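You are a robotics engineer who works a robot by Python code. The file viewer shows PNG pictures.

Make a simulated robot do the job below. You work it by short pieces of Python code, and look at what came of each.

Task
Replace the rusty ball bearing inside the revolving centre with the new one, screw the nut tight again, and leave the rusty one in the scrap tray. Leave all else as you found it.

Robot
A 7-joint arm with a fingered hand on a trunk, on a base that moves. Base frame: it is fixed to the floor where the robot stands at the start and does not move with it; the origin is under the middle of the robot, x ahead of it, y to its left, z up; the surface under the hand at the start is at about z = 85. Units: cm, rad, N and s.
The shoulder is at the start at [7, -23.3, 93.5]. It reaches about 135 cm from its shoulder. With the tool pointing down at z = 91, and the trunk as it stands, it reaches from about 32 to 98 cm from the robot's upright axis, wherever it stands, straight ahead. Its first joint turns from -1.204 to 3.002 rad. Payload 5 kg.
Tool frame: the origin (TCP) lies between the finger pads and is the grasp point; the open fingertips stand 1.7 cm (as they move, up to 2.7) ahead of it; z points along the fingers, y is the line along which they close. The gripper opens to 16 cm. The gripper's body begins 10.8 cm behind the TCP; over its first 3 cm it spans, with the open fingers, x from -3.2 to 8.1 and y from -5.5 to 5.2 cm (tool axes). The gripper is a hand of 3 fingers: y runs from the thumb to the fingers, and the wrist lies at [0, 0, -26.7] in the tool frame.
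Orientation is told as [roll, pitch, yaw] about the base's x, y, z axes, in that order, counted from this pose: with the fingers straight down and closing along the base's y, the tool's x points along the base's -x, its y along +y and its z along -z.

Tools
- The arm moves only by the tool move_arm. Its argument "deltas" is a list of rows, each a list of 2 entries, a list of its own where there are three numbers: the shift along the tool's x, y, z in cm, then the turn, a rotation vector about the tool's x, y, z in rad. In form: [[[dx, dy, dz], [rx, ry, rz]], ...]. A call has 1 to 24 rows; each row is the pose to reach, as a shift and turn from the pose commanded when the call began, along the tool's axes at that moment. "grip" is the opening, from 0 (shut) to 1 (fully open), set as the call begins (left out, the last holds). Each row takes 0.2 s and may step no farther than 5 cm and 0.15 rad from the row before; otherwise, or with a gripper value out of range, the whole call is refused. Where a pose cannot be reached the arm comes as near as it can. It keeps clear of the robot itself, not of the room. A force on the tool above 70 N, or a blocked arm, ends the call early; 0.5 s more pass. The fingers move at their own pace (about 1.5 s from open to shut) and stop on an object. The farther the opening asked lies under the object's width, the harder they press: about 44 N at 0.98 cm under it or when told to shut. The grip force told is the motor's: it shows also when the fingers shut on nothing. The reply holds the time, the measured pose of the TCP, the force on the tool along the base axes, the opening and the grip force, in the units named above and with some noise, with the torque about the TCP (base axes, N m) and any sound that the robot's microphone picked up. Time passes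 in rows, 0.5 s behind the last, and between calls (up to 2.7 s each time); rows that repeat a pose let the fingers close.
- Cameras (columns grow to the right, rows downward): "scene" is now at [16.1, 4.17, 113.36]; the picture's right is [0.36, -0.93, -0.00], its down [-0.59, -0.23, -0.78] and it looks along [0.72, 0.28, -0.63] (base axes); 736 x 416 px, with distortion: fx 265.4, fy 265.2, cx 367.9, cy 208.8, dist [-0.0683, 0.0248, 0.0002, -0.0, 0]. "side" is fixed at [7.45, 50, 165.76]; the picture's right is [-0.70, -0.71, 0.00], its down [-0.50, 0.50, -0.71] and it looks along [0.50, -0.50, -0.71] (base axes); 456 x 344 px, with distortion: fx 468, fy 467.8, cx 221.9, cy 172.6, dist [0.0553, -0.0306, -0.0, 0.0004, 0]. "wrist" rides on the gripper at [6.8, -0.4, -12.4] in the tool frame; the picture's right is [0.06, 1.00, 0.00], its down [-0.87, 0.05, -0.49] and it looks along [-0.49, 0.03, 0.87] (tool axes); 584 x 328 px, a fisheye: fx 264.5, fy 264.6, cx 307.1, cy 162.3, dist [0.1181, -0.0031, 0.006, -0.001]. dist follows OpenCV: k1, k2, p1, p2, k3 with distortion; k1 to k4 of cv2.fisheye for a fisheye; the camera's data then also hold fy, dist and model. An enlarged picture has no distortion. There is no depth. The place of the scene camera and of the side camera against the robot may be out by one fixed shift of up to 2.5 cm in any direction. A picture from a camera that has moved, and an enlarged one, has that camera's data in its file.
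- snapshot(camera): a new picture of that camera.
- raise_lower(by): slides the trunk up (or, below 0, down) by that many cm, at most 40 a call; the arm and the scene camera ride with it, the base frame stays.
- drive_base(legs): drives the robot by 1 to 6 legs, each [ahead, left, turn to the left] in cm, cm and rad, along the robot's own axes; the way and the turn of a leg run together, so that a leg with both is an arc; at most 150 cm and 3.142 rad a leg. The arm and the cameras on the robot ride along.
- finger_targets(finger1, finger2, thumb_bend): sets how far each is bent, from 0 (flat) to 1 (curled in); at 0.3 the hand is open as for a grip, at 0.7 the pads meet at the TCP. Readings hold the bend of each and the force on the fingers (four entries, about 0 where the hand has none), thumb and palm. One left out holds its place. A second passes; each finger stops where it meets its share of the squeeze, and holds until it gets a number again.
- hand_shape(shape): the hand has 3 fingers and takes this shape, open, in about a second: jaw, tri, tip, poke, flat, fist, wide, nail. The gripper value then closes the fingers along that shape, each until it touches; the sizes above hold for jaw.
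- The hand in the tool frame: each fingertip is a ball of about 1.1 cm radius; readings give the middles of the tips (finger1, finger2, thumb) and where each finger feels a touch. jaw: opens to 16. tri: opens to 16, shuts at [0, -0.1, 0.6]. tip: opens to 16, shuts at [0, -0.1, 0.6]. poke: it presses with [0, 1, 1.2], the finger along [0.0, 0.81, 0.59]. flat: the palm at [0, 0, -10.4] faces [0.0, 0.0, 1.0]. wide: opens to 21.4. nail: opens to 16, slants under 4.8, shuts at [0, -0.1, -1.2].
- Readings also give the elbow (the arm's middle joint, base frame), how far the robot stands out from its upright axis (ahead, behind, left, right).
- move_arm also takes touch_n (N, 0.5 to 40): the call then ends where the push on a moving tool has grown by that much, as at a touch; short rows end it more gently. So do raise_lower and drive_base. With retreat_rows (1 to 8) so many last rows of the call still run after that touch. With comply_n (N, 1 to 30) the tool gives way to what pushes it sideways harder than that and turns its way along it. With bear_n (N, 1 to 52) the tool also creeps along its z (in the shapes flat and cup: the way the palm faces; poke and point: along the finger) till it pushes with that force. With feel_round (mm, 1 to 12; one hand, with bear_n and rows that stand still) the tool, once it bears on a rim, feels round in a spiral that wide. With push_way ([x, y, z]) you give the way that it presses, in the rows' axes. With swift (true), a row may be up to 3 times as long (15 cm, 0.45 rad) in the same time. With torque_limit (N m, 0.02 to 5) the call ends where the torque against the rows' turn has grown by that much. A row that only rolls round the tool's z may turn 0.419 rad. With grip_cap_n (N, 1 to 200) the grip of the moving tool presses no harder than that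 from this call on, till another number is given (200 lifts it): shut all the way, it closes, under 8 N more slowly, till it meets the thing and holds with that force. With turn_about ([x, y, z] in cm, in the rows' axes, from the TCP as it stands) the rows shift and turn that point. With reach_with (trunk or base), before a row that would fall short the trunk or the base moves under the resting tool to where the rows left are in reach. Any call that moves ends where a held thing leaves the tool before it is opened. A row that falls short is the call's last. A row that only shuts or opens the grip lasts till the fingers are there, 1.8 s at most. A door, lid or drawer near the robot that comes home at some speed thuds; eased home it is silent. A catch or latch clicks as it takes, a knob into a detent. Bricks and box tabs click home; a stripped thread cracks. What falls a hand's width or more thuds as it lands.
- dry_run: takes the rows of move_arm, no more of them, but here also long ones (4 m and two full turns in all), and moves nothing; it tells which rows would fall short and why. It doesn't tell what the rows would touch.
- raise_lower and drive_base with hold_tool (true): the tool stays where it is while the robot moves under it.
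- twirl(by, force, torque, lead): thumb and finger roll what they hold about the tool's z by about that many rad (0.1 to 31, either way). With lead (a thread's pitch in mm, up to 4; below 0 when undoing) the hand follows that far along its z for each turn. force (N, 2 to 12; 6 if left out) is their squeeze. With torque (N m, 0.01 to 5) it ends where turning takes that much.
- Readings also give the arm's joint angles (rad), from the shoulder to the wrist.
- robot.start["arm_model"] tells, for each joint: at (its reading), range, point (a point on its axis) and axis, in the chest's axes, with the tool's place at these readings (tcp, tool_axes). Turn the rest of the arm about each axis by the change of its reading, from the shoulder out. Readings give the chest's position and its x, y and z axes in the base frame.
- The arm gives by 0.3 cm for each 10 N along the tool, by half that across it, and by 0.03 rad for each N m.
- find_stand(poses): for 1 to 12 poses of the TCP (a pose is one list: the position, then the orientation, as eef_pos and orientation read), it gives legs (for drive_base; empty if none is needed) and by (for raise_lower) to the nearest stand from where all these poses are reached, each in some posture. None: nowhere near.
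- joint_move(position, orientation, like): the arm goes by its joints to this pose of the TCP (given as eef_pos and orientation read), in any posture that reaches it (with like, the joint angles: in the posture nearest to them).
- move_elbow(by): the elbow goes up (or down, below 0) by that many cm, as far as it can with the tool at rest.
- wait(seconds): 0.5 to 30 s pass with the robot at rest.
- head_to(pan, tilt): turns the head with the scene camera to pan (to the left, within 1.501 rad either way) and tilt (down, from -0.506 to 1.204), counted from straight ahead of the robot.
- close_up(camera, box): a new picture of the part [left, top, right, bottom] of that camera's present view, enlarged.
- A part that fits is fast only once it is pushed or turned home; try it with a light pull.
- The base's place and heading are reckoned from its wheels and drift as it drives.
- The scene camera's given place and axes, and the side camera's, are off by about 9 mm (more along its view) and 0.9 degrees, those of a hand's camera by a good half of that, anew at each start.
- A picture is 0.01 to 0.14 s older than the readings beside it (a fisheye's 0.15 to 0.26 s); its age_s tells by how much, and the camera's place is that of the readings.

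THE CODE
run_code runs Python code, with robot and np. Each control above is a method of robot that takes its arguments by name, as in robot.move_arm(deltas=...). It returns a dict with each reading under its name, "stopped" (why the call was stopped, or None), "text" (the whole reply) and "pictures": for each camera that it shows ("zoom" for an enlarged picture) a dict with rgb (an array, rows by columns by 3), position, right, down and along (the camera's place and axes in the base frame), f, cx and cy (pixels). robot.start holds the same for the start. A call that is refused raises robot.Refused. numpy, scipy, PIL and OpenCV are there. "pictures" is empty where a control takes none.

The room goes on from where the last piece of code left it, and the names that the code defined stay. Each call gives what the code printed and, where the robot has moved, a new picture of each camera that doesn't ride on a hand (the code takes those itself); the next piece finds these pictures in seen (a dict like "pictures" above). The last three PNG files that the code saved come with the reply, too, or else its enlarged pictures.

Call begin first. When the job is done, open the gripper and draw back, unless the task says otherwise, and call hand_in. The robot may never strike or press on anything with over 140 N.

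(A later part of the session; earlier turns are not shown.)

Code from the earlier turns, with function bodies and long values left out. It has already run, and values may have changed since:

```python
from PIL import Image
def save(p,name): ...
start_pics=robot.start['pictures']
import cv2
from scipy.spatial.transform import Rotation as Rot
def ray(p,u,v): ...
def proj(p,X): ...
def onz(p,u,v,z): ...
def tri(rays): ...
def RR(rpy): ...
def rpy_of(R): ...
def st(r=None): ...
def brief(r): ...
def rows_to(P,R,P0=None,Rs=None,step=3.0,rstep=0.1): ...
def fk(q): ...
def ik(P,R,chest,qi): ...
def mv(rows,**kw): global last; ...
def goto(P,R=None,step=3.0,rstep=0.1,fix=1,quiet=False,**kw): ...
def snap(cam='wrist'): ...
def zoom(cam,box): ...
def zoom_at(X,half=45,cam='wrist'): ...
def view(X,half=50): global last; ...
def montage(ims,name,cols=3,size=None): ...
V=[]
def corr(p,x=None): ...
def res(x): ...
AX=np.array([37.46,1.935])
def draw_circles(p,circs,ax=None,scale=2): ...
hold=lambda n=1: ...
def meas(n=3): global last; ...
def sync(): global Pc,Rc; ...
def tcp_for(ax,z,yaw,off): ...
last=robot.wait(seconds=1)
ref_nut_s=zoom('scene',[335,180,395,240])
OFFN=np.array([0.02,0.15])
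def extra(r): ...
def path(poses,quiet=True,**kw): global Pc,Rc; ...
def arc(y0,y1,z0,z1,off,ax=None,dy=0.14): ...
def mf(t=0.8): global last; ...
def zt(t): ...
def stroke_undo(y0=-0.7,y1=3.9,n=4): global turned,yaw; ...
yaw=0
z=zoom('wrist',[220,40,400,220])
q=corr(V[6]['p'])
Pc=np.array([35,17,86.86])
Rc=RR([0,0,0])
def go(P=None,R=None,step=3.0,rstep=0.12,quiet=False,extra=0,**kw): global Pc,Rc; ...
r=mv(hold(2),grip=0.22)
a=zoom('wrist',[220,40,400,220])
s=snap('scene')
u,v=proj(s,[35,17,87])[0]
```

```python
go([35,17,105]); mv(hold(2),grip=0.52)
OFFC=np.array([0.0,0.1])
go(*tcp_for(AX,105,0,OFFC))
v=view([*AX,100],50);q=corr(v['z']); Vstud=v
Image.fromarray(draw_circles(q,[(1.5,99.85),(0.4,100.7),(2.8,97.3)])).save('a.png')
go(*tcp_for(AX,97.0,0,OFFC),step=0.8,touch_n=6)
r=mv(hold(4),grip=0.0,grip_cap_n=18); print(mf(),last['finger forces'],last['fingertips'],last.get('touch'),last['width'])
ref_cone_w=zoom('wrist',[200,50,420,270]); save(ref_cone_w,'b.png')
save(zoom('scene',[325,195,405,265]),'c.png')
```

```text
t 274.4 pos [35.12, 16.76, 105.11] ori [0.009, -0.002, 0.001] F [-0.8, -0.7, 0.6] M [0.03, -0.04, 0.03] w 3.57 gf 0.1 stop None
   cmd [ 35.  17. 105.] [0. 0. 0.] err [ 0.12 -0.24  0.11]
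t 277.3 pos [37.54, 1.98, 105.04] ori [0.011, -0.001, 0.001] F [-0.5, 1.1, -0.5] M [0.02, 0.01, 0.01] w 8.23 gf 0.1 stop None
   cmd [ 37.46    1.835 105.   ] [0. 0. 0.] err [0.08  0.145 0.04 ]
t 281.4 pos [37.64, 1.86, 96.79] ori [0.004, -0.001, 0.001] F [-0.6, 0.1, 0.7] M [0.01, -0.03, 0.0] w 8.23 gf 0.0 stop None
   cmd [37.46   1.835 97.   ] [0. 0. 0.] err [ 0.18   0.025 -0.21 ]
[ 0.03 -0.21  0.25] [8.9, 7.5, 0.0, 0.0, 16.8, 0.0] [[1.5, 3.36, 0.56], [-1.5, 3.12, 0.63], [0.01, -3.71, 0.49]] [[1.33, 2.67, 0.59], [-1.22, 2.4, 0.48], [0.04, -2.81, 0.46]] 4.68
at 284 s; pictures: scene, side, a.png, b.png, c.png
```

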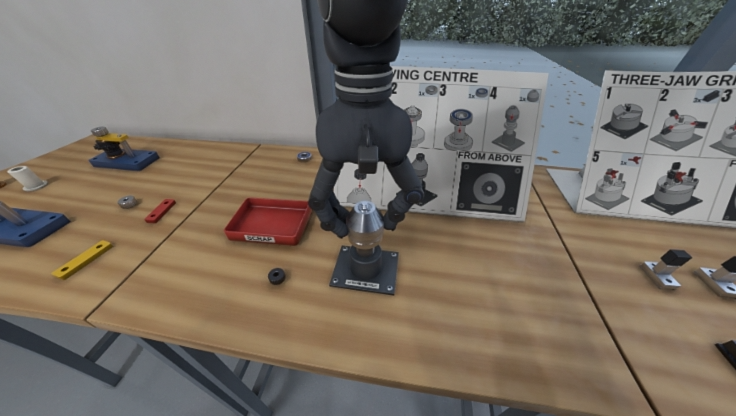

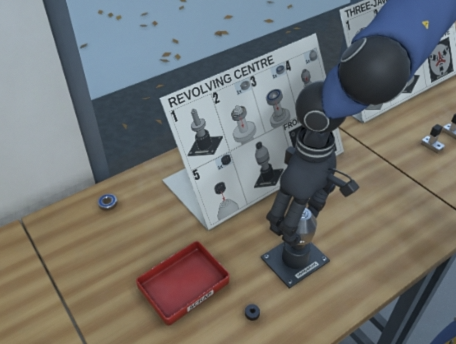

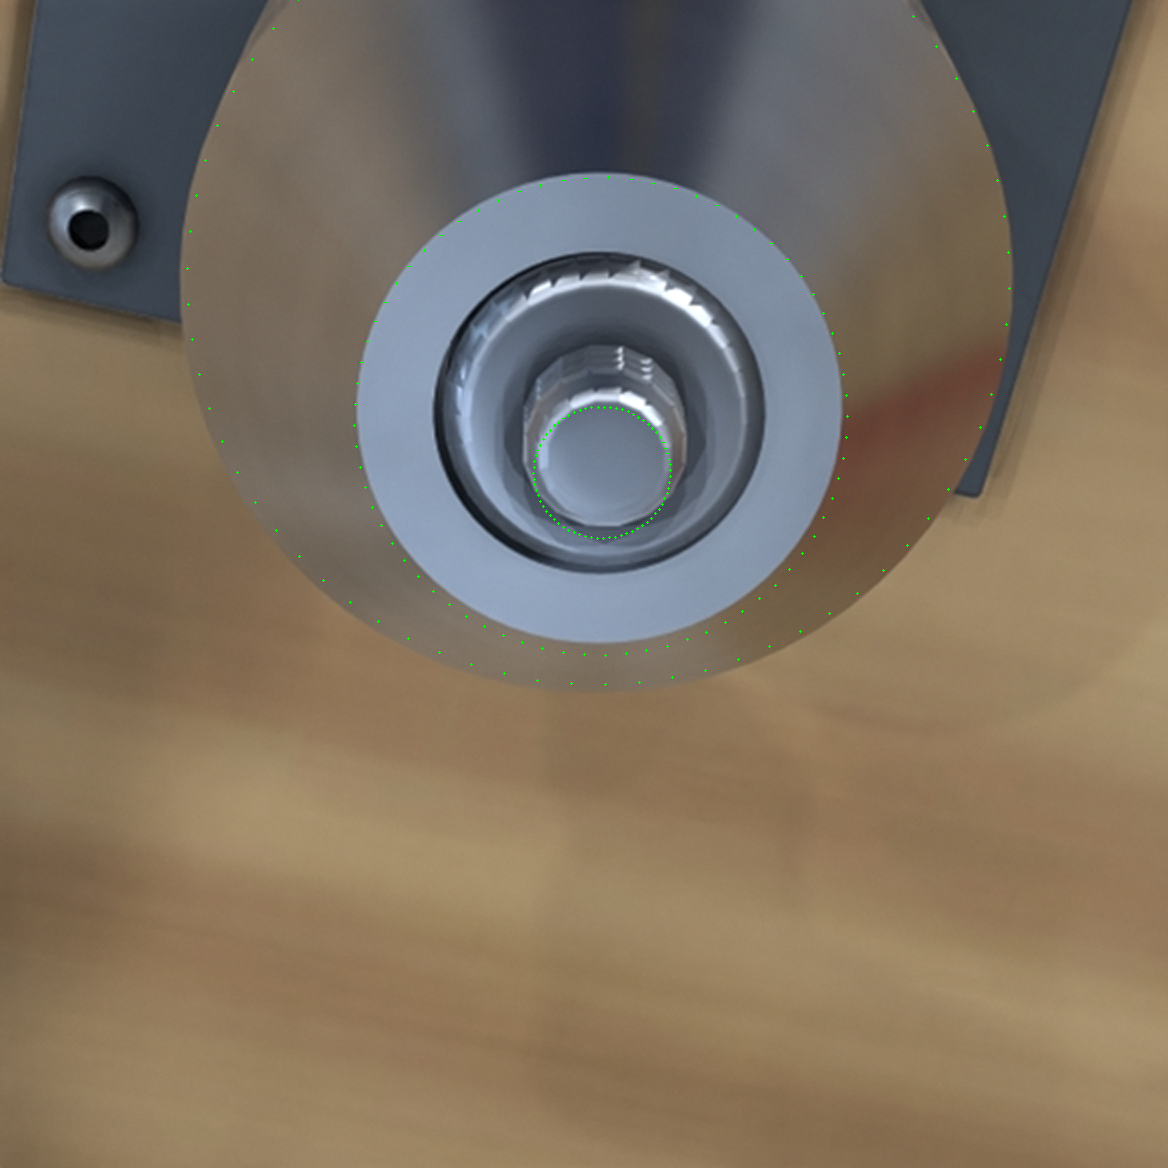

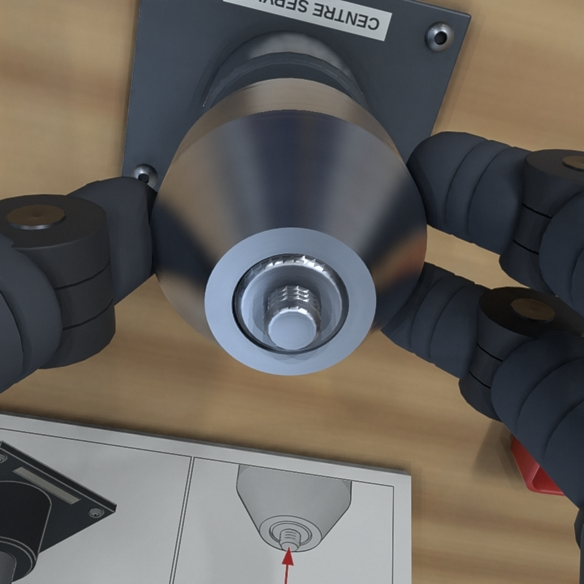

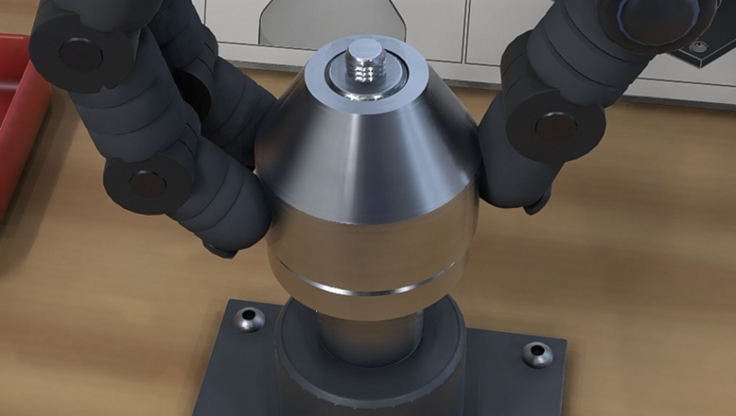

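```python
for dz in [0.3,0.5,0.7,1,1,1,1,1.5,2]:
    r=go(Pc+[0,0,dz],step=0.4,quiet=True); f=mf(0.5); print(Pc[2],f,last['moment'],last['finger forces'],r['stopped'],extra(r))
    if r['stopped'] or np.linalg.norm(f)>15: break
montage([ref_cone_w,zoom('wrist',[200,50,420,270])],'a.png',cols=2)
save(zoom('scene',[320,175,410,265]),'b.png')
```

```text
97.3 [ 0.21 -0.14 -4.82] [-0.02, -0.02, -0.01] [8.9, 7.5, 0.0, 0.1, 16.4, 0.0] None []
97.8 [ 0.11  0.48 -4.58] [-0.01, 0.0, -0.03] [8.9, 7.5, 0.0, 0.0, 16.4, 0.1] None []
98.5 [ 0.6   0.18 -3.95] [0.0, -0.02, -0.05] [9.0, 7.8, 0.1, 0.0, 16.4, 0.1] None []
99.5 [ 1.57  0.17 -4.04] [-0.01, 0.02, -0.01] [9.1, 7.9, 0.1, 0.0, 16.4, 0.0] None []
100.5 [ 0.09  0.34 -4.13] [-0.03, -0.02, 0.03] [9.1, 7.6, 0.0, 0.1, 16.4, 0.1] None []
101.5 [-0.07  0.05 -4.28] [0.0, -0.02, 0.01] [9.2, 7.6, 0.0, 0.1, 16.3, 0.0] None []
102.5 [-0.08  0.25 -4.25] [0.02, 0.04, -0.01] [9.2, 7.6, 0.0, 0.0, 16.4, 0.0] None []
104.0 [ 0.3  0.2 -4.2] [0.01, -0.01, -0.05] [9.2, 7.7, 0.0, 0.0, 16.4, 0.0] None []
106.0 [-0.48  0.24 -4.58] [-0.01, -0.06, -0.04] [9.2, 7.6, 0.0, 0.0, 16.4, 0.1] None []
at 297 s; pictures: scene, side, a.png, b.png
```

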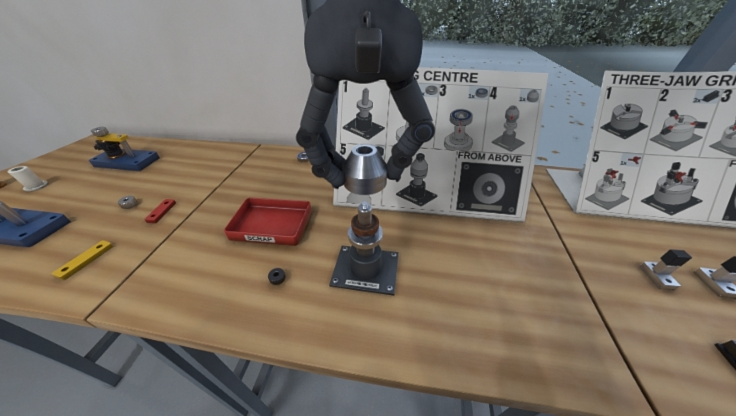

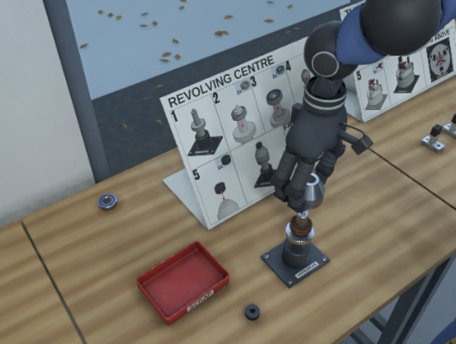

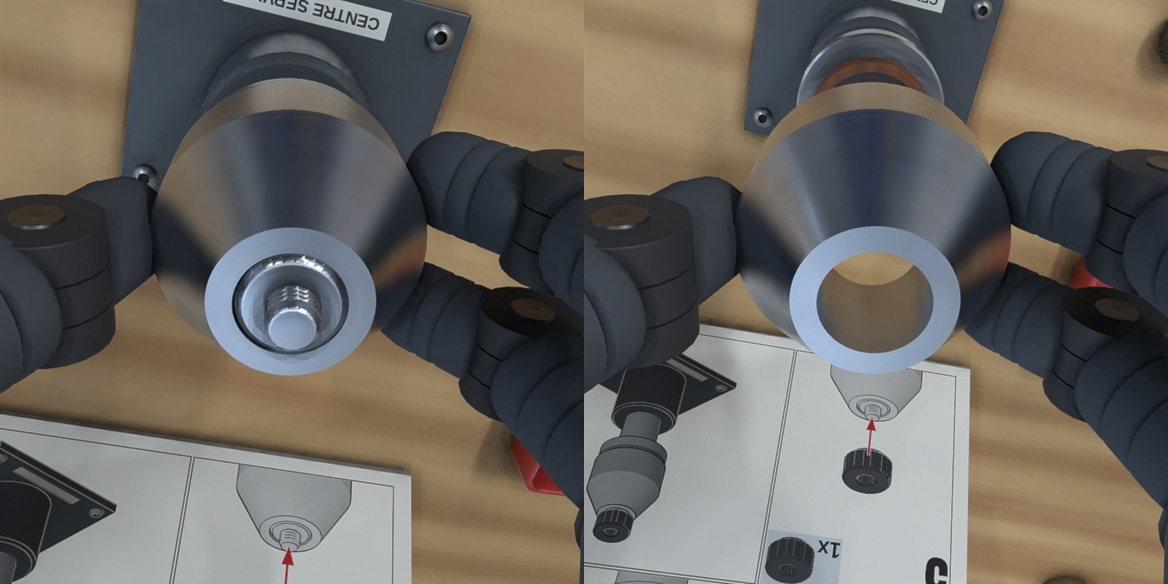

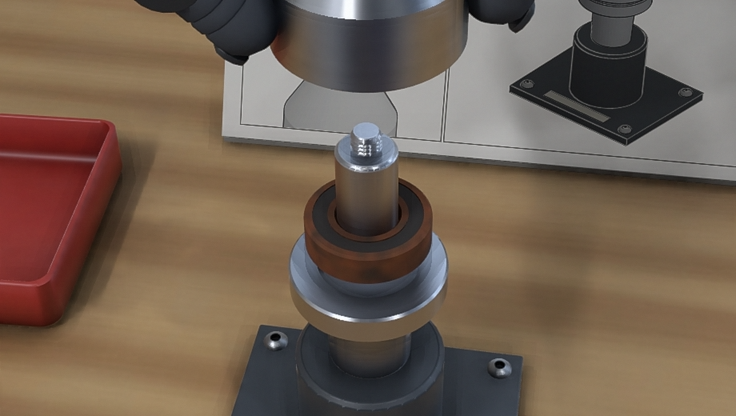

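```python
CONE=np.array([41,-15.])
print(robot.dry_run(deltas=rows_to([*CONE,106],RR([0,0,0]),Pc,Rc,step=10)+rows_to([*CONE,87],RR([0,0,0]),Pc,Rc,step=100))['text'])
go([*CONE,106],step=2); go([*CONE,89.3],step=2)
print(mf(),last['joint angles'])
go([*CONE,86.5],step=0.25,touch_n=4); print(mf(),last['finger forces'],last['fingertips'])
s=snap('scene');u,v=proj(s,[*CONE,88])[0]; save(zoom('scene',[u-45,v-35,u+45,v+35]),'b.png')
```

```text
every row is in reach
fingertips at the last pose, as now bent (base frame): [[39.6, -11.6, 86.3], [42.6, -11.8, 86.3], [41.1, -18.6, 86.3]]
t 299.3 pos [41.15, -15.04, 106.03] ori [0.01, -0.001, 0.003] F [0.2, 0.0, -4.6] M [-0.02, -0.01, 0.0] w 4.68 gf 17.9 stop None
   cmd [ 41. -15. 106.] [0. 0. 0.] err [ 0.15 -0.04  0.03]
t 301.5 pos [41.14, -15.01, 89.08] ori [0.004, -0.001, 0.001] F [0.8, -0.1, -4.4] M [0.04, 0.03, 0.02] w 4.68 gf 17.9 stop None
   cmd [ 41.  -15.   89.3] [0. 0. 0.] err [ 0.14 -0.01 -0.22]
[ 0.04  0.24 -3.97] [2.445, 0.668, -2.021, 2.44, -1.134, 0.52, 1.731]
t 305.0 pos [41.14, -14.95, 87.1] ori [0.007, -0.001, 0.001] F [0.0, 0.1, -3.1] M [0.03, 0.0, 0.01] w 4.68 gf 18.0 stop stopped in row 11: the force on the tool changed by as much as was asked; the commanded pose now lies on the row's line, as far along as the tool got
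   cmd [ 41.  -15.   87.1] [0. 0. 0.] err [0.14 0.05 0.  ]
[ 0.25 -0.51 -3.34] [9.5, 8.5, 0.0, 0.1, 17.0, 0.0] [[1.5, 3.36, 0.56], [-1.5, 3.12, 0.63], [0.01, -3.71, 0.49]]
at 306 s; pictures: scene, side, b.png
```

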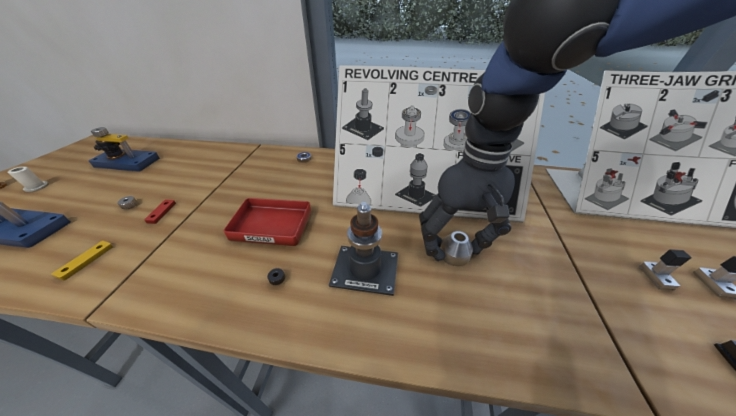

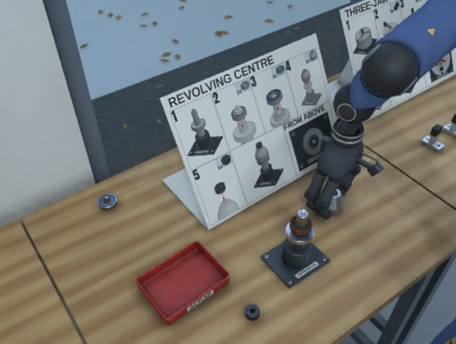

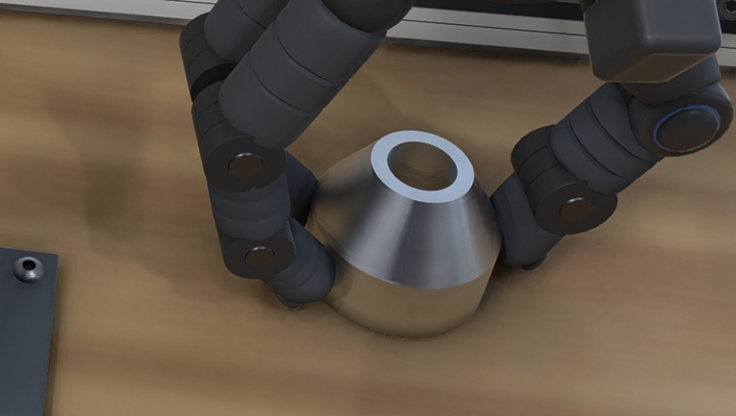

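```python
go(Pc-[0,0,0.15]); print(mf())
CONE_Z=Pc[2]; cone_on_table=zoom('wrist',[200,50,420,270])
mv(hold(3),grip=0.5)
montage([cone_on_table,zoom('wrist',[200,50,420,270])],'c.png',cols=2)
go([*CONE,94],step=1.5); go([*CONE,106]); 
go([31,1.9,105],RR([0,-0.25,0]))
v=view([*AX,97],55);q=corr(v['z']); Vb=v
Image.fromarray(draw_circles(q,[(1.0,99.9),(0.4,100.65),(2.1,97.0),(2.1,95.8),(2.7,94.7)])).save('a.png')
ref_b_s=zoom('scene',[335,195,395,255]); save(ref_b_s,'b.png')
```

```text
t 306.0 pos [41.13, -14.95, 87.08] ori [0.007, -0.001, 0.001] F [0.7, -0.3, -0.3] M [0.04, 0.0, -0.05] w 4.68 gf 18.1 stop None
   cmd [ 41.   -15.    86.95] [0. 0. 0.] err [0.13 0.05 0.13]
[ 0.03 -0.65  0.09]
t 310.8 pos [41.15, -14.99, 94.21] ori [0.007, -0.003, 0.001] F [-0.3, -0.4, -0.6] M [-0.01, -0.01, -0.03] w 7.93 gf 0.0 stop None
   cmd [ 41. -15.  94.] [0. 0. 0.] err [0.15 0.01 0.21]
t 312.1 pos [40.89, -15.15, 106.1] ori [0.009, -0.003, 0.002] F [-0.8, -0.5, -0.1] M [-0.01, 0.02, 0.0] w 7.93 gf 0.1 stop None
   cmd [ 41. -15. 106.] [0. 0. 0.] err [-0.11 -0.15  0.1 ]
t 314.5 pos [31.09, 1.86, 105.0] ori [0.007, -0.248, -0.004] F [0.3, -0.2, 0.7] M [-0.03, -0.01, 0.0] w 7.94 gf 0.0 stop None
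   cmd [ 31.    1.9 105. ] [ 0.   -0.25  0.  ] err [ 0.09 -0.04  0.  ]
at 315 s; pictures: scene, side, c.png, a.png, b.png
```

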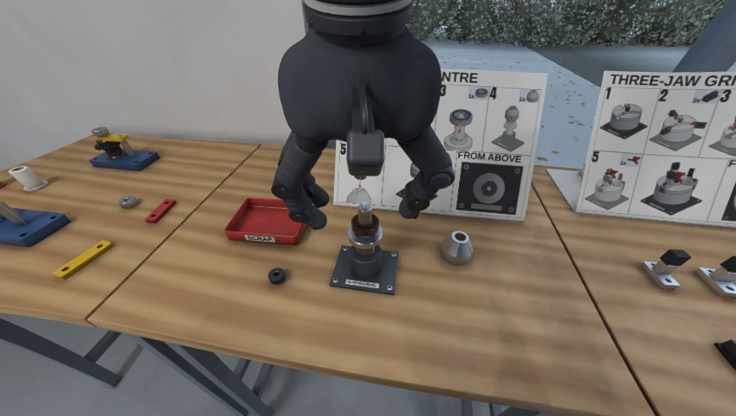

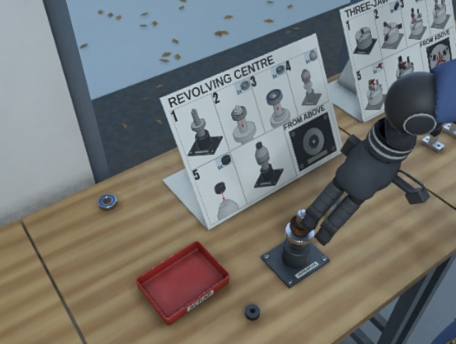

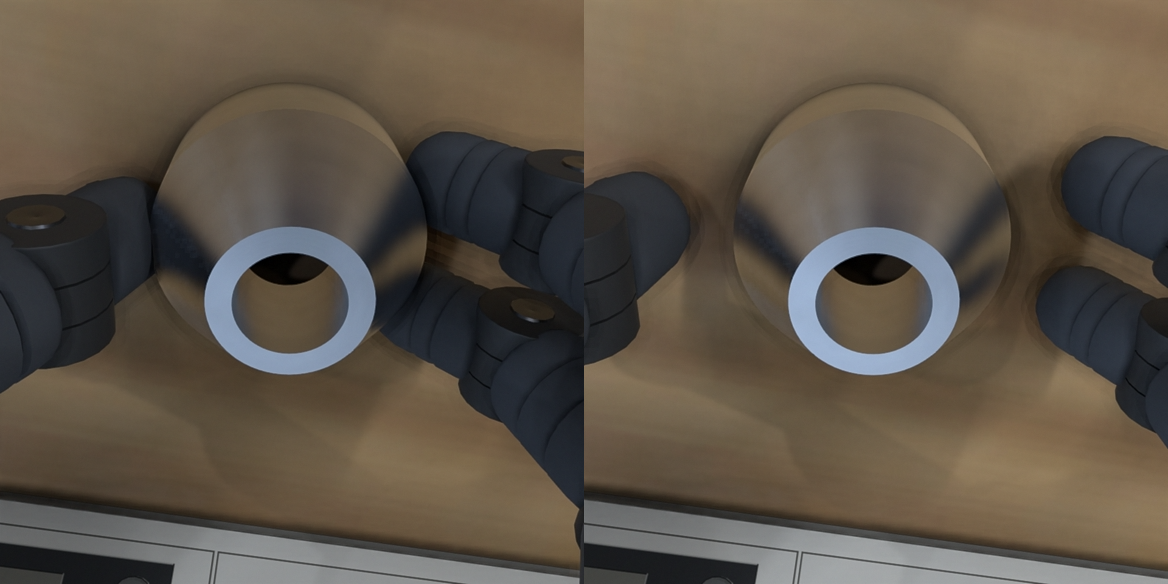

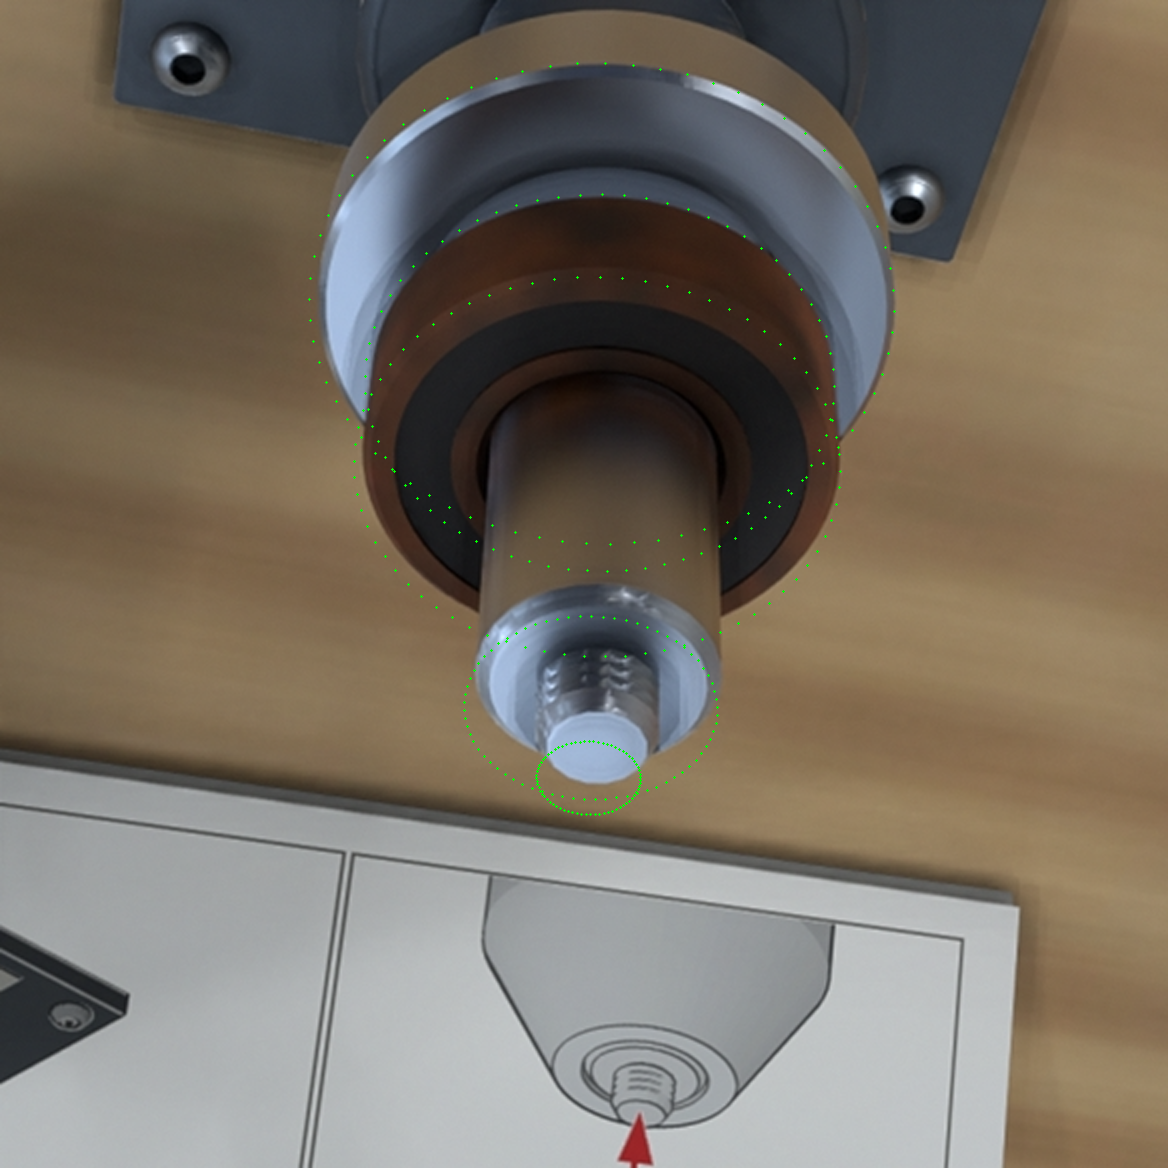

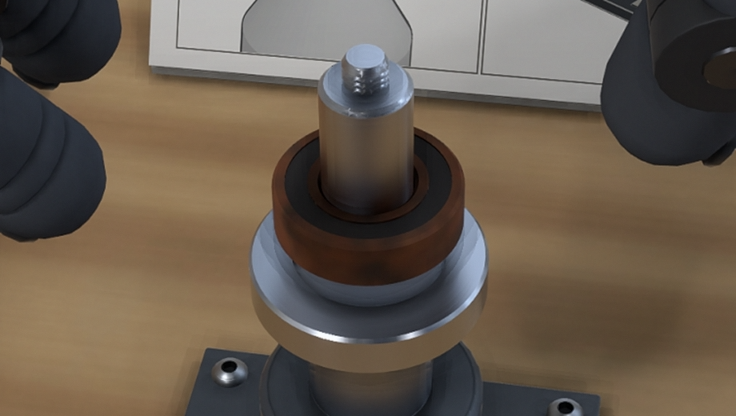

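```python
OFFB=np.array([0.0,0.12])
mv(hold(2),grip=0.4)
go(*tcp_for(AX,104,0,OFFB))
print(st()[0]-Pc)
go(*tcp_for(AX,96.9,0,OFFB),step=0.8,touch_n=6)
r=mv(hold(4),grip=0.0,grip_cap_n=12); print(mf(),last['finger forces'],last['fingertips'],last.get('touch'),last['width'])
ref_rb_w=zoom('wrist',[200,50,420,270]); 
save(zoom('scene',[325,195,405,265]),'b.png')
RB={}
for dz in [0.3,0.7,1,1,0.7,0.8,1.5,2]:
    r=go(Pc+[0,0,dz],step=0.4,quiet=True); f=mf(0.5); print(Pc[2],f,last['moment'],last['finger forces'],r['stopped'],extra(r))
    RB[round(Pc[2],1)]=zoom('wrist',[200,50,420,270])
    if r['stopped'] or np.linalg.norm(f)>10: break
montage([ref_rb_w]+list(RB.values())[2:],'a.png',cols=4)
save(zoom('scene',[320,175,410,265]),'c.png')
```

```text
t 317.8 pos [37.55, 1.79, 104.05] ori [0.011, 0.0, -0.003] F [0.1, 0.3, 0.0] M [0.0, 0.0, 0.0] w 6.37 gf 0.1 stop None
   cmd [ 37.46    1.815 104.   ] [0. 0. 0.] err [ 0.09  -0.025  0.05 ]
[ 0.09  -0.025  0.05 ]
t 321.0 pos [37.62, 1.86, 96.9] ori [0.011, 0.0, -0.003] F [-0.3, 0.5, -0.3] M [0.0, 0.0, -0.03] w 6.37 gf 0.0 stop None
   cmd [37.46   1.815 96.9  ] [0. 0. 0.] err [0.16  0.045 0.   ]
[-0.68 -1.    0.35] [4.1, 2.9, 0.1, 0.0, 8.0, 0.0] [[1.48, 2.64, 0.71], [-1.53, 2.58, 0.62], [0.02, -2.83, 0.46]] [[0.96, 1.88, 0.67], [-1.22, 1.73, 0.62], [0.06, -1.92, 0.47]] 3.27
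97.2 [-0.08 -0.61 -0.03] [0.01, -0.02, 0.03] [4.1, 3.3, 0.0, 0.0, 7.8, 0.0] None []
97.9 [ 0.66 -1.39 -0.6 ] [-0.01, -0.05, 0.01] [4.9, 3.5, 0.0, 0.1, 9.0, 0.0] None []
98.9 [-0.36 -1.61 -0.6 ] [0.0, 0.04, 0.0] [5.1, 4.3, 0.1, 0.0, 9.6, 0.0] None []
99.9 [-0.03 -0.43 -0.65] [-0.02, -0.01, 0.01] [6.4, 5.3, 0.1, 0.0, 11.2, 0.1] None []
100.60000000000001 [-0.56 -0.14 -0.58] [0.0, -0.01, -0.01] [4.8, 3.8, 0.0, 0.0, 8.1, 0.0] None []
101.4 [ 0.11  0.3  -0.91] [0.02, 0.05, -0.02] [6.5, 5.4, 0.1, 0.0, 11.1, 0.1] None []
102.9 [ 0.05  0.12 -1.02] [-0.01, -0.01, 0.02] [6.6, 5.5, 0.0, 0.0, 11.1, 0.1] None []
104.9 [-0.02  0.1  -0.84] [-0.02, 0.03, 0.02] [6.5, 5.3, 0.1, 0.0, 11.1, 0.1] None []
at 335 s; pictures: scene, side, b.png, c.png
```

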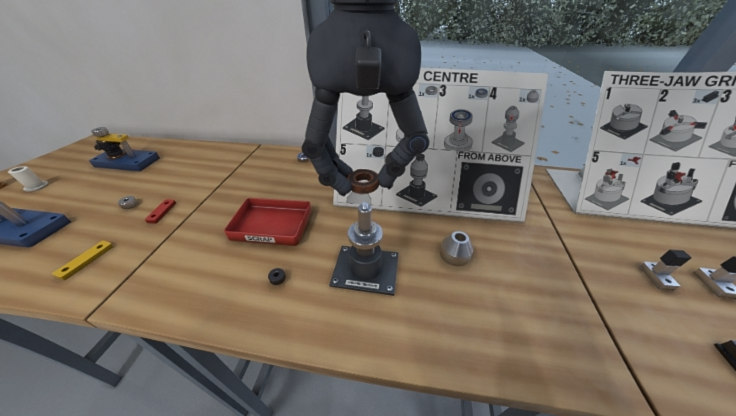

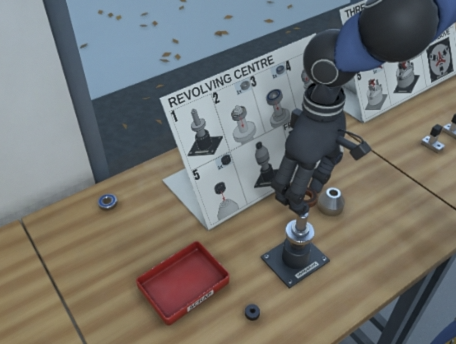

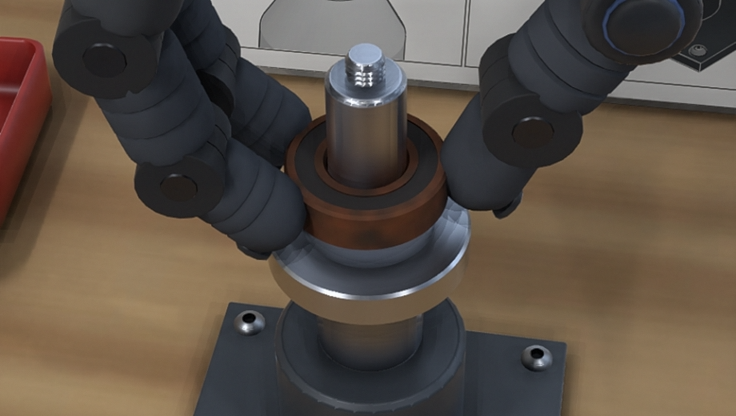

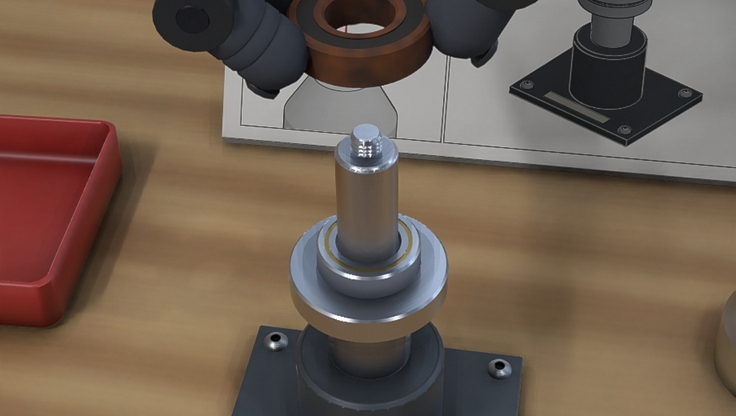

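```python
montage([ref_rb_w]+list(RB.values())[2:],'a.png',cols=3)
go([40,21.8,105],step=2.5); go([48.4,21.8,96],step=2.5)
p=snap(); q=corr(p); im=p['rgb'].copy()
for X in [[42.26,14.82,87.5],[43.6,29.5,87.5],[54.82,29.06,87.5],[53.38,14.1,87.5],[48.4,21.9,85.4]]:
    u,v=proj(q,X)[0]; cv2.circle(im,(int(u),int(v)),2,(0,255,0),-1)
Image.fromarray(cv2.resize(im,None,fx=2,fy=2,interpolation=cv2.INTER_CUBIC)).save('b.png')
```

```text
t 337.6 pos [40.41, 21.81, 105.05] ori [0.006, 0.0, -0.003] F [0.6, -1.4, 0.1] M [0.0, -0.03, 0.0] w 3.28 gf 11.8 stop None
   cmd [ 40.   21.8 105. ] [0. 0. 0.] err [0.41 0.01 0.05]
t 339.0 pos [48.64, 21.76, 96.11] ori [0.008, 0.001, -0.003] F [0.1, -0.1, -0.7] M [-0.02, -0.02, -0.03] w 3.28 gf 12.5 stop None
   cmd [48.4 21.8 96. ] [0. 0. 0.] err [ 0.24 -0.04  0.11]
at 339 s; pictures: scene, side, a.png, b.png
```

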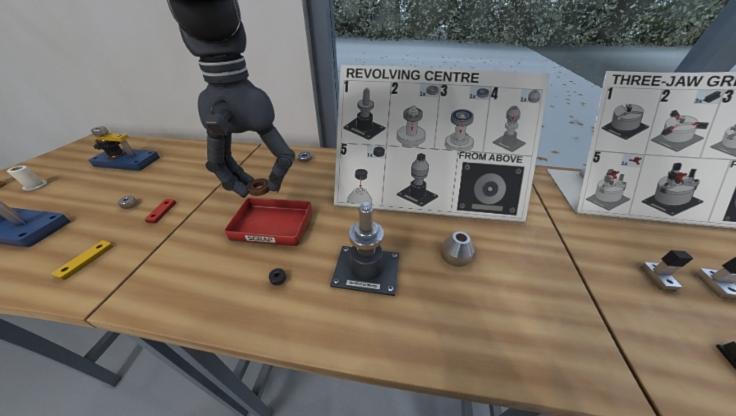

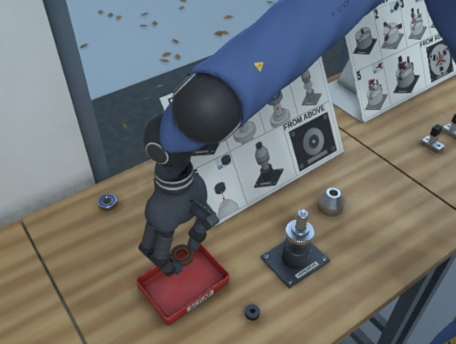

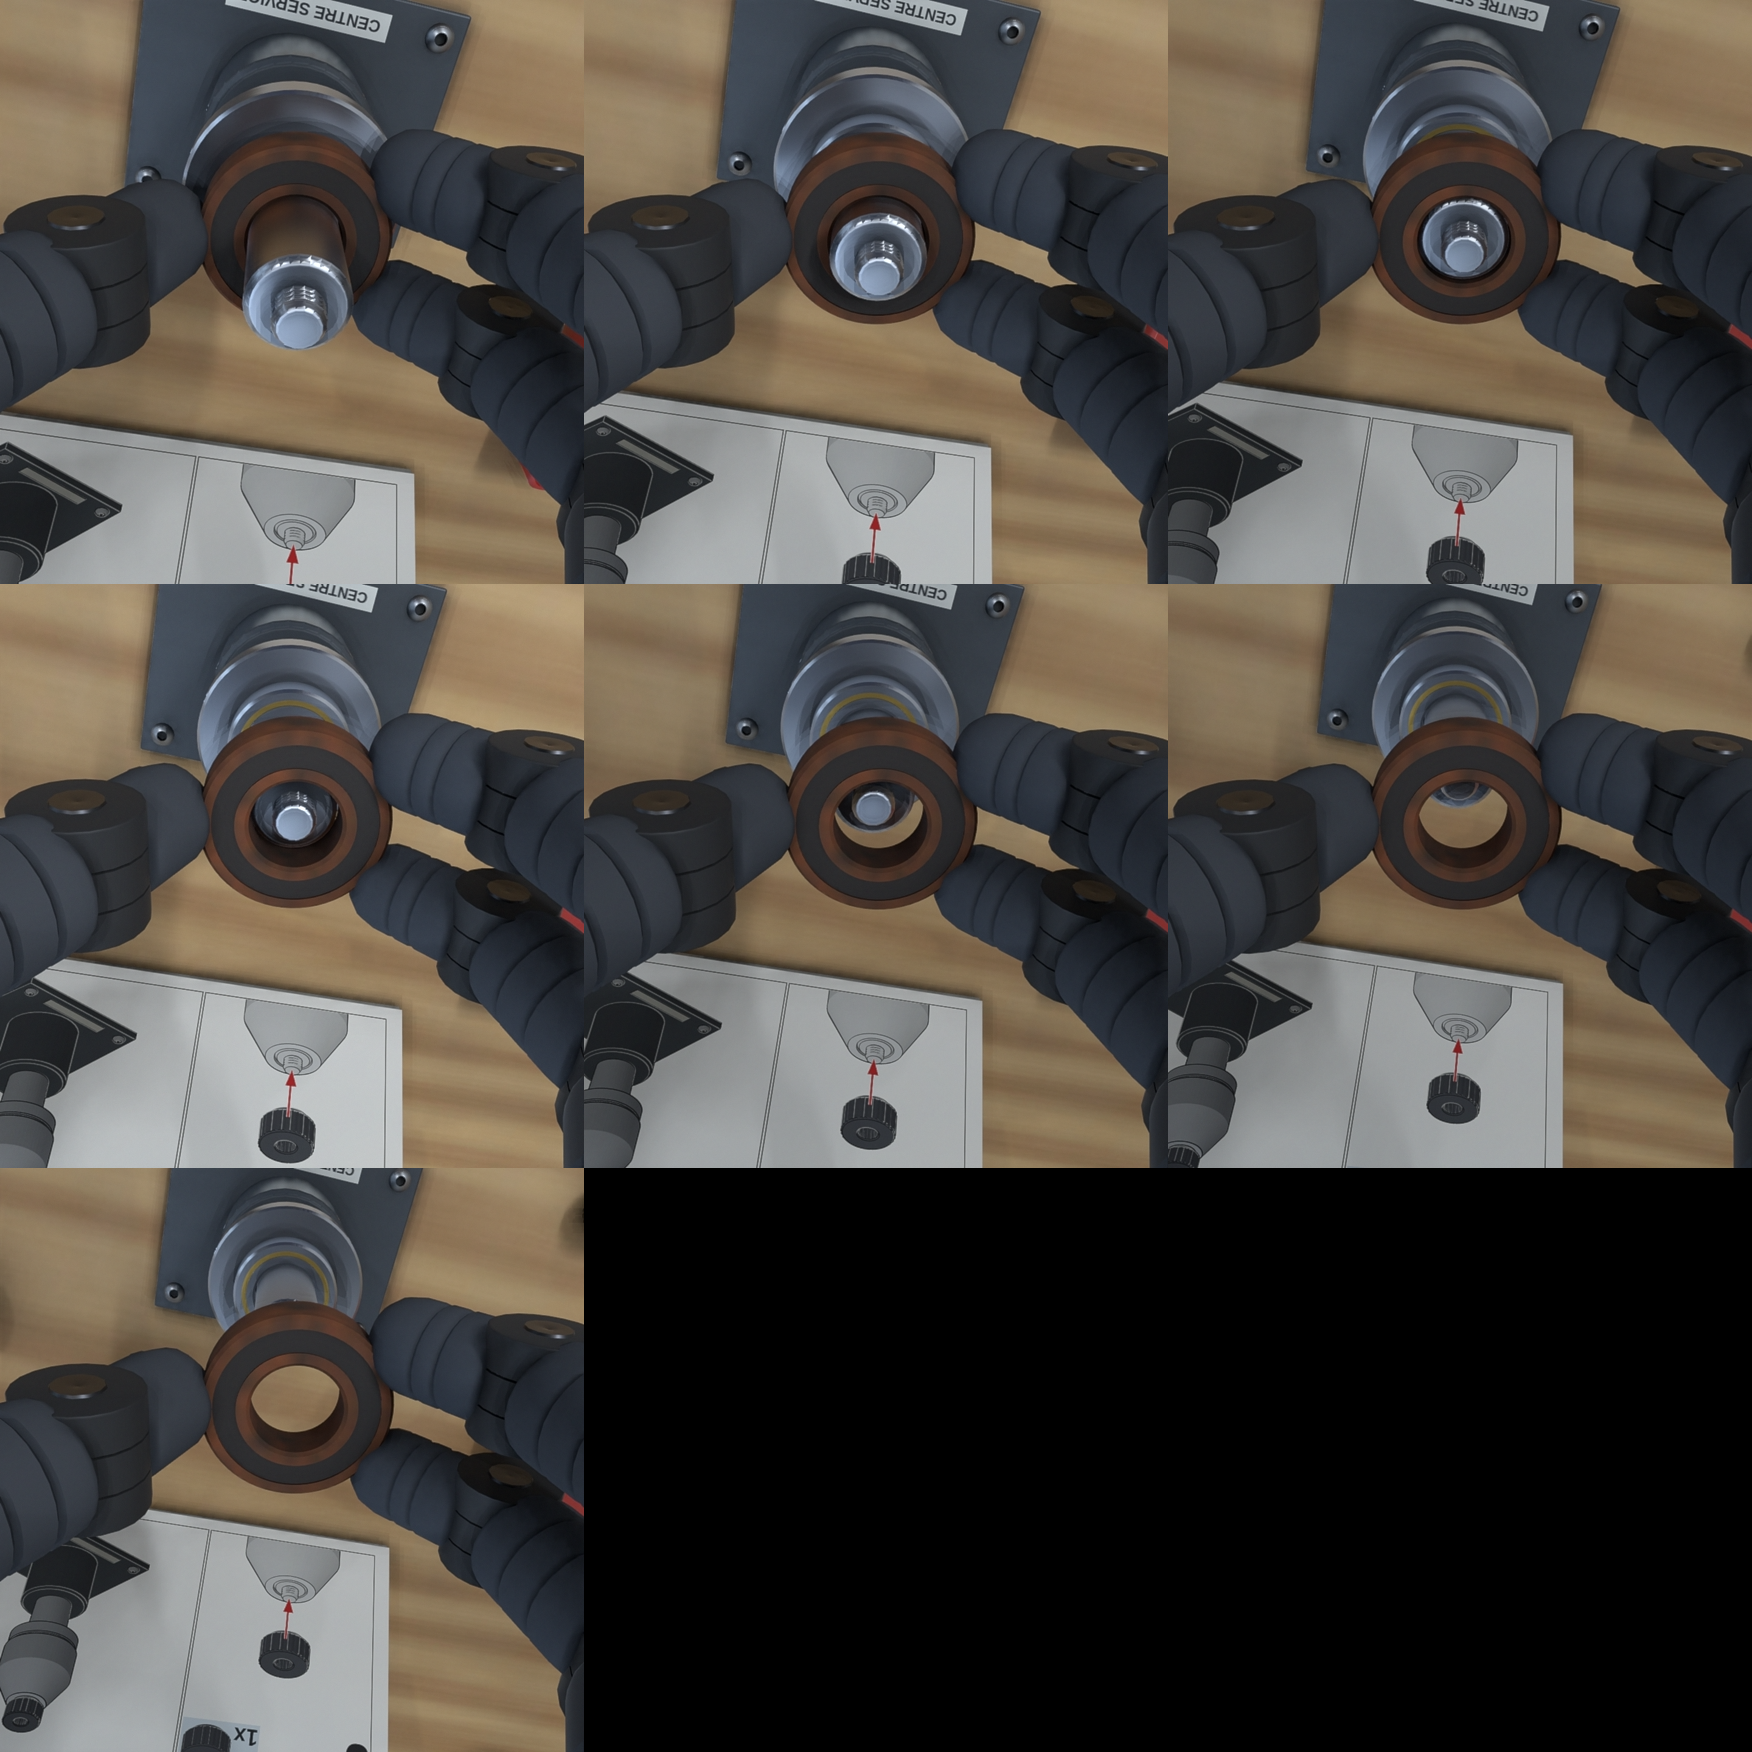

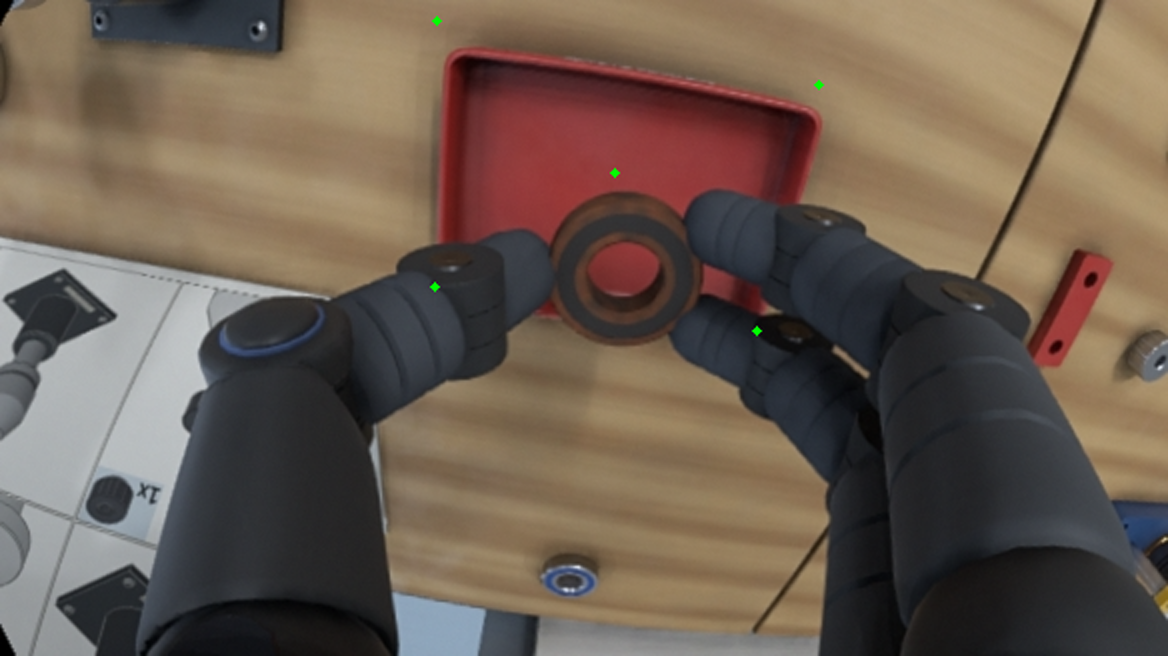

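```python
go([48.7,22,91],step=2)
go([48.7,22,86.5],step=0.3,touch_n=2.5); print(mf(),last['finger forces'])
r=mv(hold(4),grip=0.0,grip_cap_n=1.5); print(r['finger forces'],r['width'])
r=mv(hold(2),grip=0.235); print(r['finger forces'],r['width'],extra(r))
r=mv(hold(2),grip=0.29); print(r['finger forces'],r['width'],extra(r))
go(Pc+[0,0,4],step=1); go([48.7,22,100])
save(snap(),'a.png')
s=snap('scene');u,v=proj(s,[48.7,22,87])[0]; save(zoom('scene',[u-55,v-35,u+55,v+35]),'b.png')
```

```text
t 339.9 pos [48.73, 22.06, 91.01] ori [0.008, 0.0, -0.003] F [0.1, 0.5, -0.9] M [-0.03, 0.02, 0.0] w 3.28 gf 12.4 stop None
   cmd [48.7 22.  91. ] [0. 0. 0.] err [0.03 0.06 0.01]
t 343.4 pos [48.85, 22.1, 87.31] ori [0.01, -0.001, -0.003] F [-0.2, -0.2, 0.1] M [0.0, -0.01, 0.01] w 3.31 gf 12.0 stop stopped in row 15: the force on the tool changed by as much as was asked; the commanded pose now lies on the row's line, as far along as the tool got
   cmd [48.7  22.   87.31] [0. 0. 0.] err [0.15 0.1  0.  ]
[0.21 0.14 0.03] [7.2, 5.5, 0.1, 0.1, 11.6, 0.0]
[2.4, 1.3, 0.0, 0.0, 5.3, 0.0] 3.34
[0.2, 0.0, 0.0, 0.1, 0.7, 0.0] 3.74 []
[0.2, 0.0, 0.0, 0.0, 0.7, 0.0] 4.78 []
SYNC
t 348.4 pos [48.94, 22.09, 88.28] ori [0.01, -0.001, -0.003] F [-0.1, 0.5, 0.3] M [0.03, -0.01, -0.01] w 4.63 gf 0.0 stop stopped in row 3: the held thing left the tool; the commanded pose is now the measured one
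   cmd [48.94 22.09 88.28] [ 0.01  -0.001 -0.003] err [0. 0. 0.]
t 349.7 pos [48.49, 21.97, 99.98] ori [0.012, -0.001, -0.003] F [0.5, 0.1, 0.3] M [-0.03, -0.01, 0.02] w 4.64 gf 0.1 stop None
   cmd [ 48.7  22.  100. ] [ 0.01  -0.001 -0.003] err [-0.21 -0.03 -0.02]
at 350 s; pictures: scene, side, a.png, b.png
```

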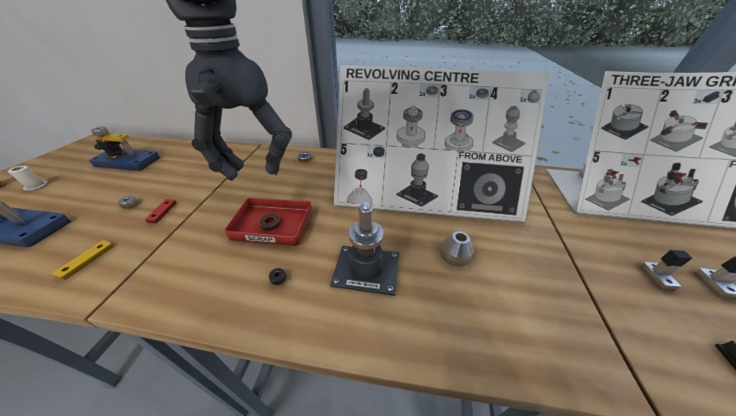

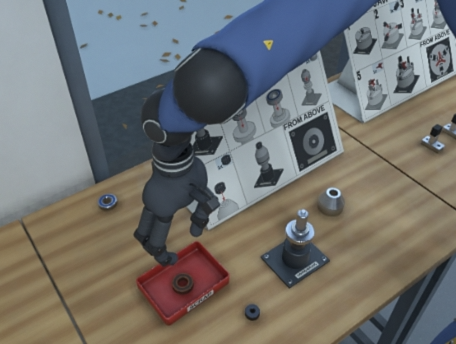

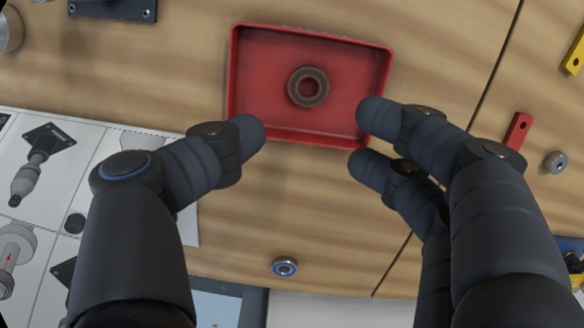

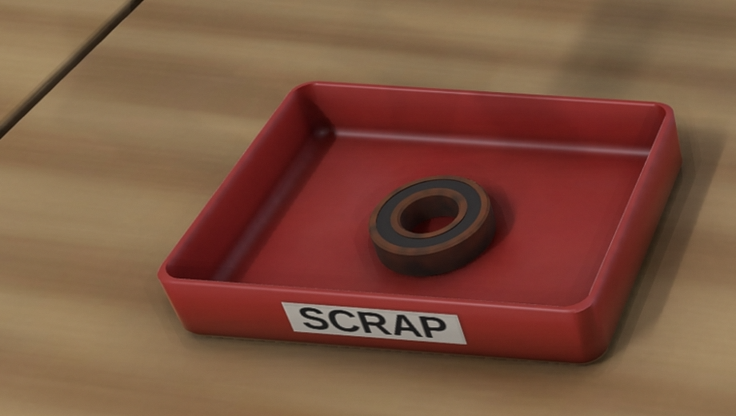

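```python
s=seen['scene']; sd=start_pics['side']
print('top-left',tri([ray(s,340,65),ray(sd,160,97),ray(start_pics['scene'],479,21)]))
print('top-right',tri([ray(s,549,73),ray(sd,317,34)]))
print('bot-left',tri([ray(s,334,204),ray(sd,209,228)]))
print('back',onz(sd,164,180,85))
qn=np.array(last['joint angles']); ch=np.array(last['chest position'])
print(fk(qn)[2]+ch, fk(qn)[0]+ch, last['elbow'])
for h in [0,10,20]:
  for yw in [0,1.57]:
    q,e,el=ik(np.array([76.5,20.3,86.5]),RR([0,0,yw]),ch+[0,0,h],qn); print(h,yw,q,e,'\n',fk(q)[2][3:]+ch+[0,0,h])
```

```text
top-left (array([ 69.703,   5.821, 111.16 ]), [0.12264136650396326, 0.1497431946488696, 0.25025812895680766])
top-right (array([ 62.462, -34.461, 111.839]), [0.24686970615398454, 0.2468697061539612])
bot-left (array([54.499,  7.59 , 85.936]), [0.2897977085689515, 0.2897977085689342])
back [72.933  5.013 85.   ]
[[ -0.65  -14.56  103.46 ]
 [ -0.65  -23.36  103.46 ]
 [ 10.57  -23.789 116.016]
 [ 37.522 -21.151 144.763]
 [ 41.656  19.79  133.798]
 [ 47.847  21.713 126.968]
 [ 47.895  21.768 121.468]] [ 48.077  21.966 100.3  ] [38.0, -21.03, 144.87]
0 0 [ 2.12  -0.136 -2.148  1.21  -1.143  0.736  1.345] 0.015113050785539883 
 [[ 47.441 -12.618 130.657]
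 [ 70.338  21.716 120.153]
 [ 76.495  20.295 113.17 ]
 [ 76.497  20.298 107.67 ]]
0 1.57 [ 2.12  -0.136 -2.149  1.21  -1.142  0.736 -0.225] 0.015149241093977294 
 [[ 47.432 -12.614 130.671]
 [ 70.333  21.712 120.15 ]
 [ 76.493  20.294 113.17 ]
 [ 76.495  20.296 107.67 ]]
10 0 [ 1.979 -0.115 -2.11   1.23  -1.142  0.576  1.36 ] 0.012508040172375714 
 [[ 50.921 -13.671 133.817]
 [ 71.488  21.372 121.072]
 [ 76.496  20.296 113.17 ]
 [ 76.498  20.298 107.67 ]]
10 1.57 [ 1.979 -0.115 -2.111  1.231 -1.141  0.576 -0.21 ] 0.012539382585352274 
 [[ 50.913 -13.666 133.835]
 [ 71.482  21.369 121.07 ]
 [ 76.494  20.294 113.17 ]
 [ 76.496  20.297 107.67 ]]
20 0 [ 1.829 -0.109 -2.084  1.206 -1.146  0.431  1.341] 0.011646356944470672 
 [[ 53.406 -13.989 136.028]
 [ 72.668  21.196 121.727]
 [ 76.496  20.296 113.17 ]
 [ 76.498  20.298 107.67 ]]
20 1.57 [ 1.83  -0.109 -2.084  1.207 -1.145  0.432 -0.229] 0.011668085400342811 
 [[ 53.401 -13.984 136.045]
 [ 72.662  21.193 121.725]
 [ 76.494  20.294 113.17 ]
 [ 76.496  20.297 107.67 ]]
at 350 s; pictures: none, as the robot has not moved
```

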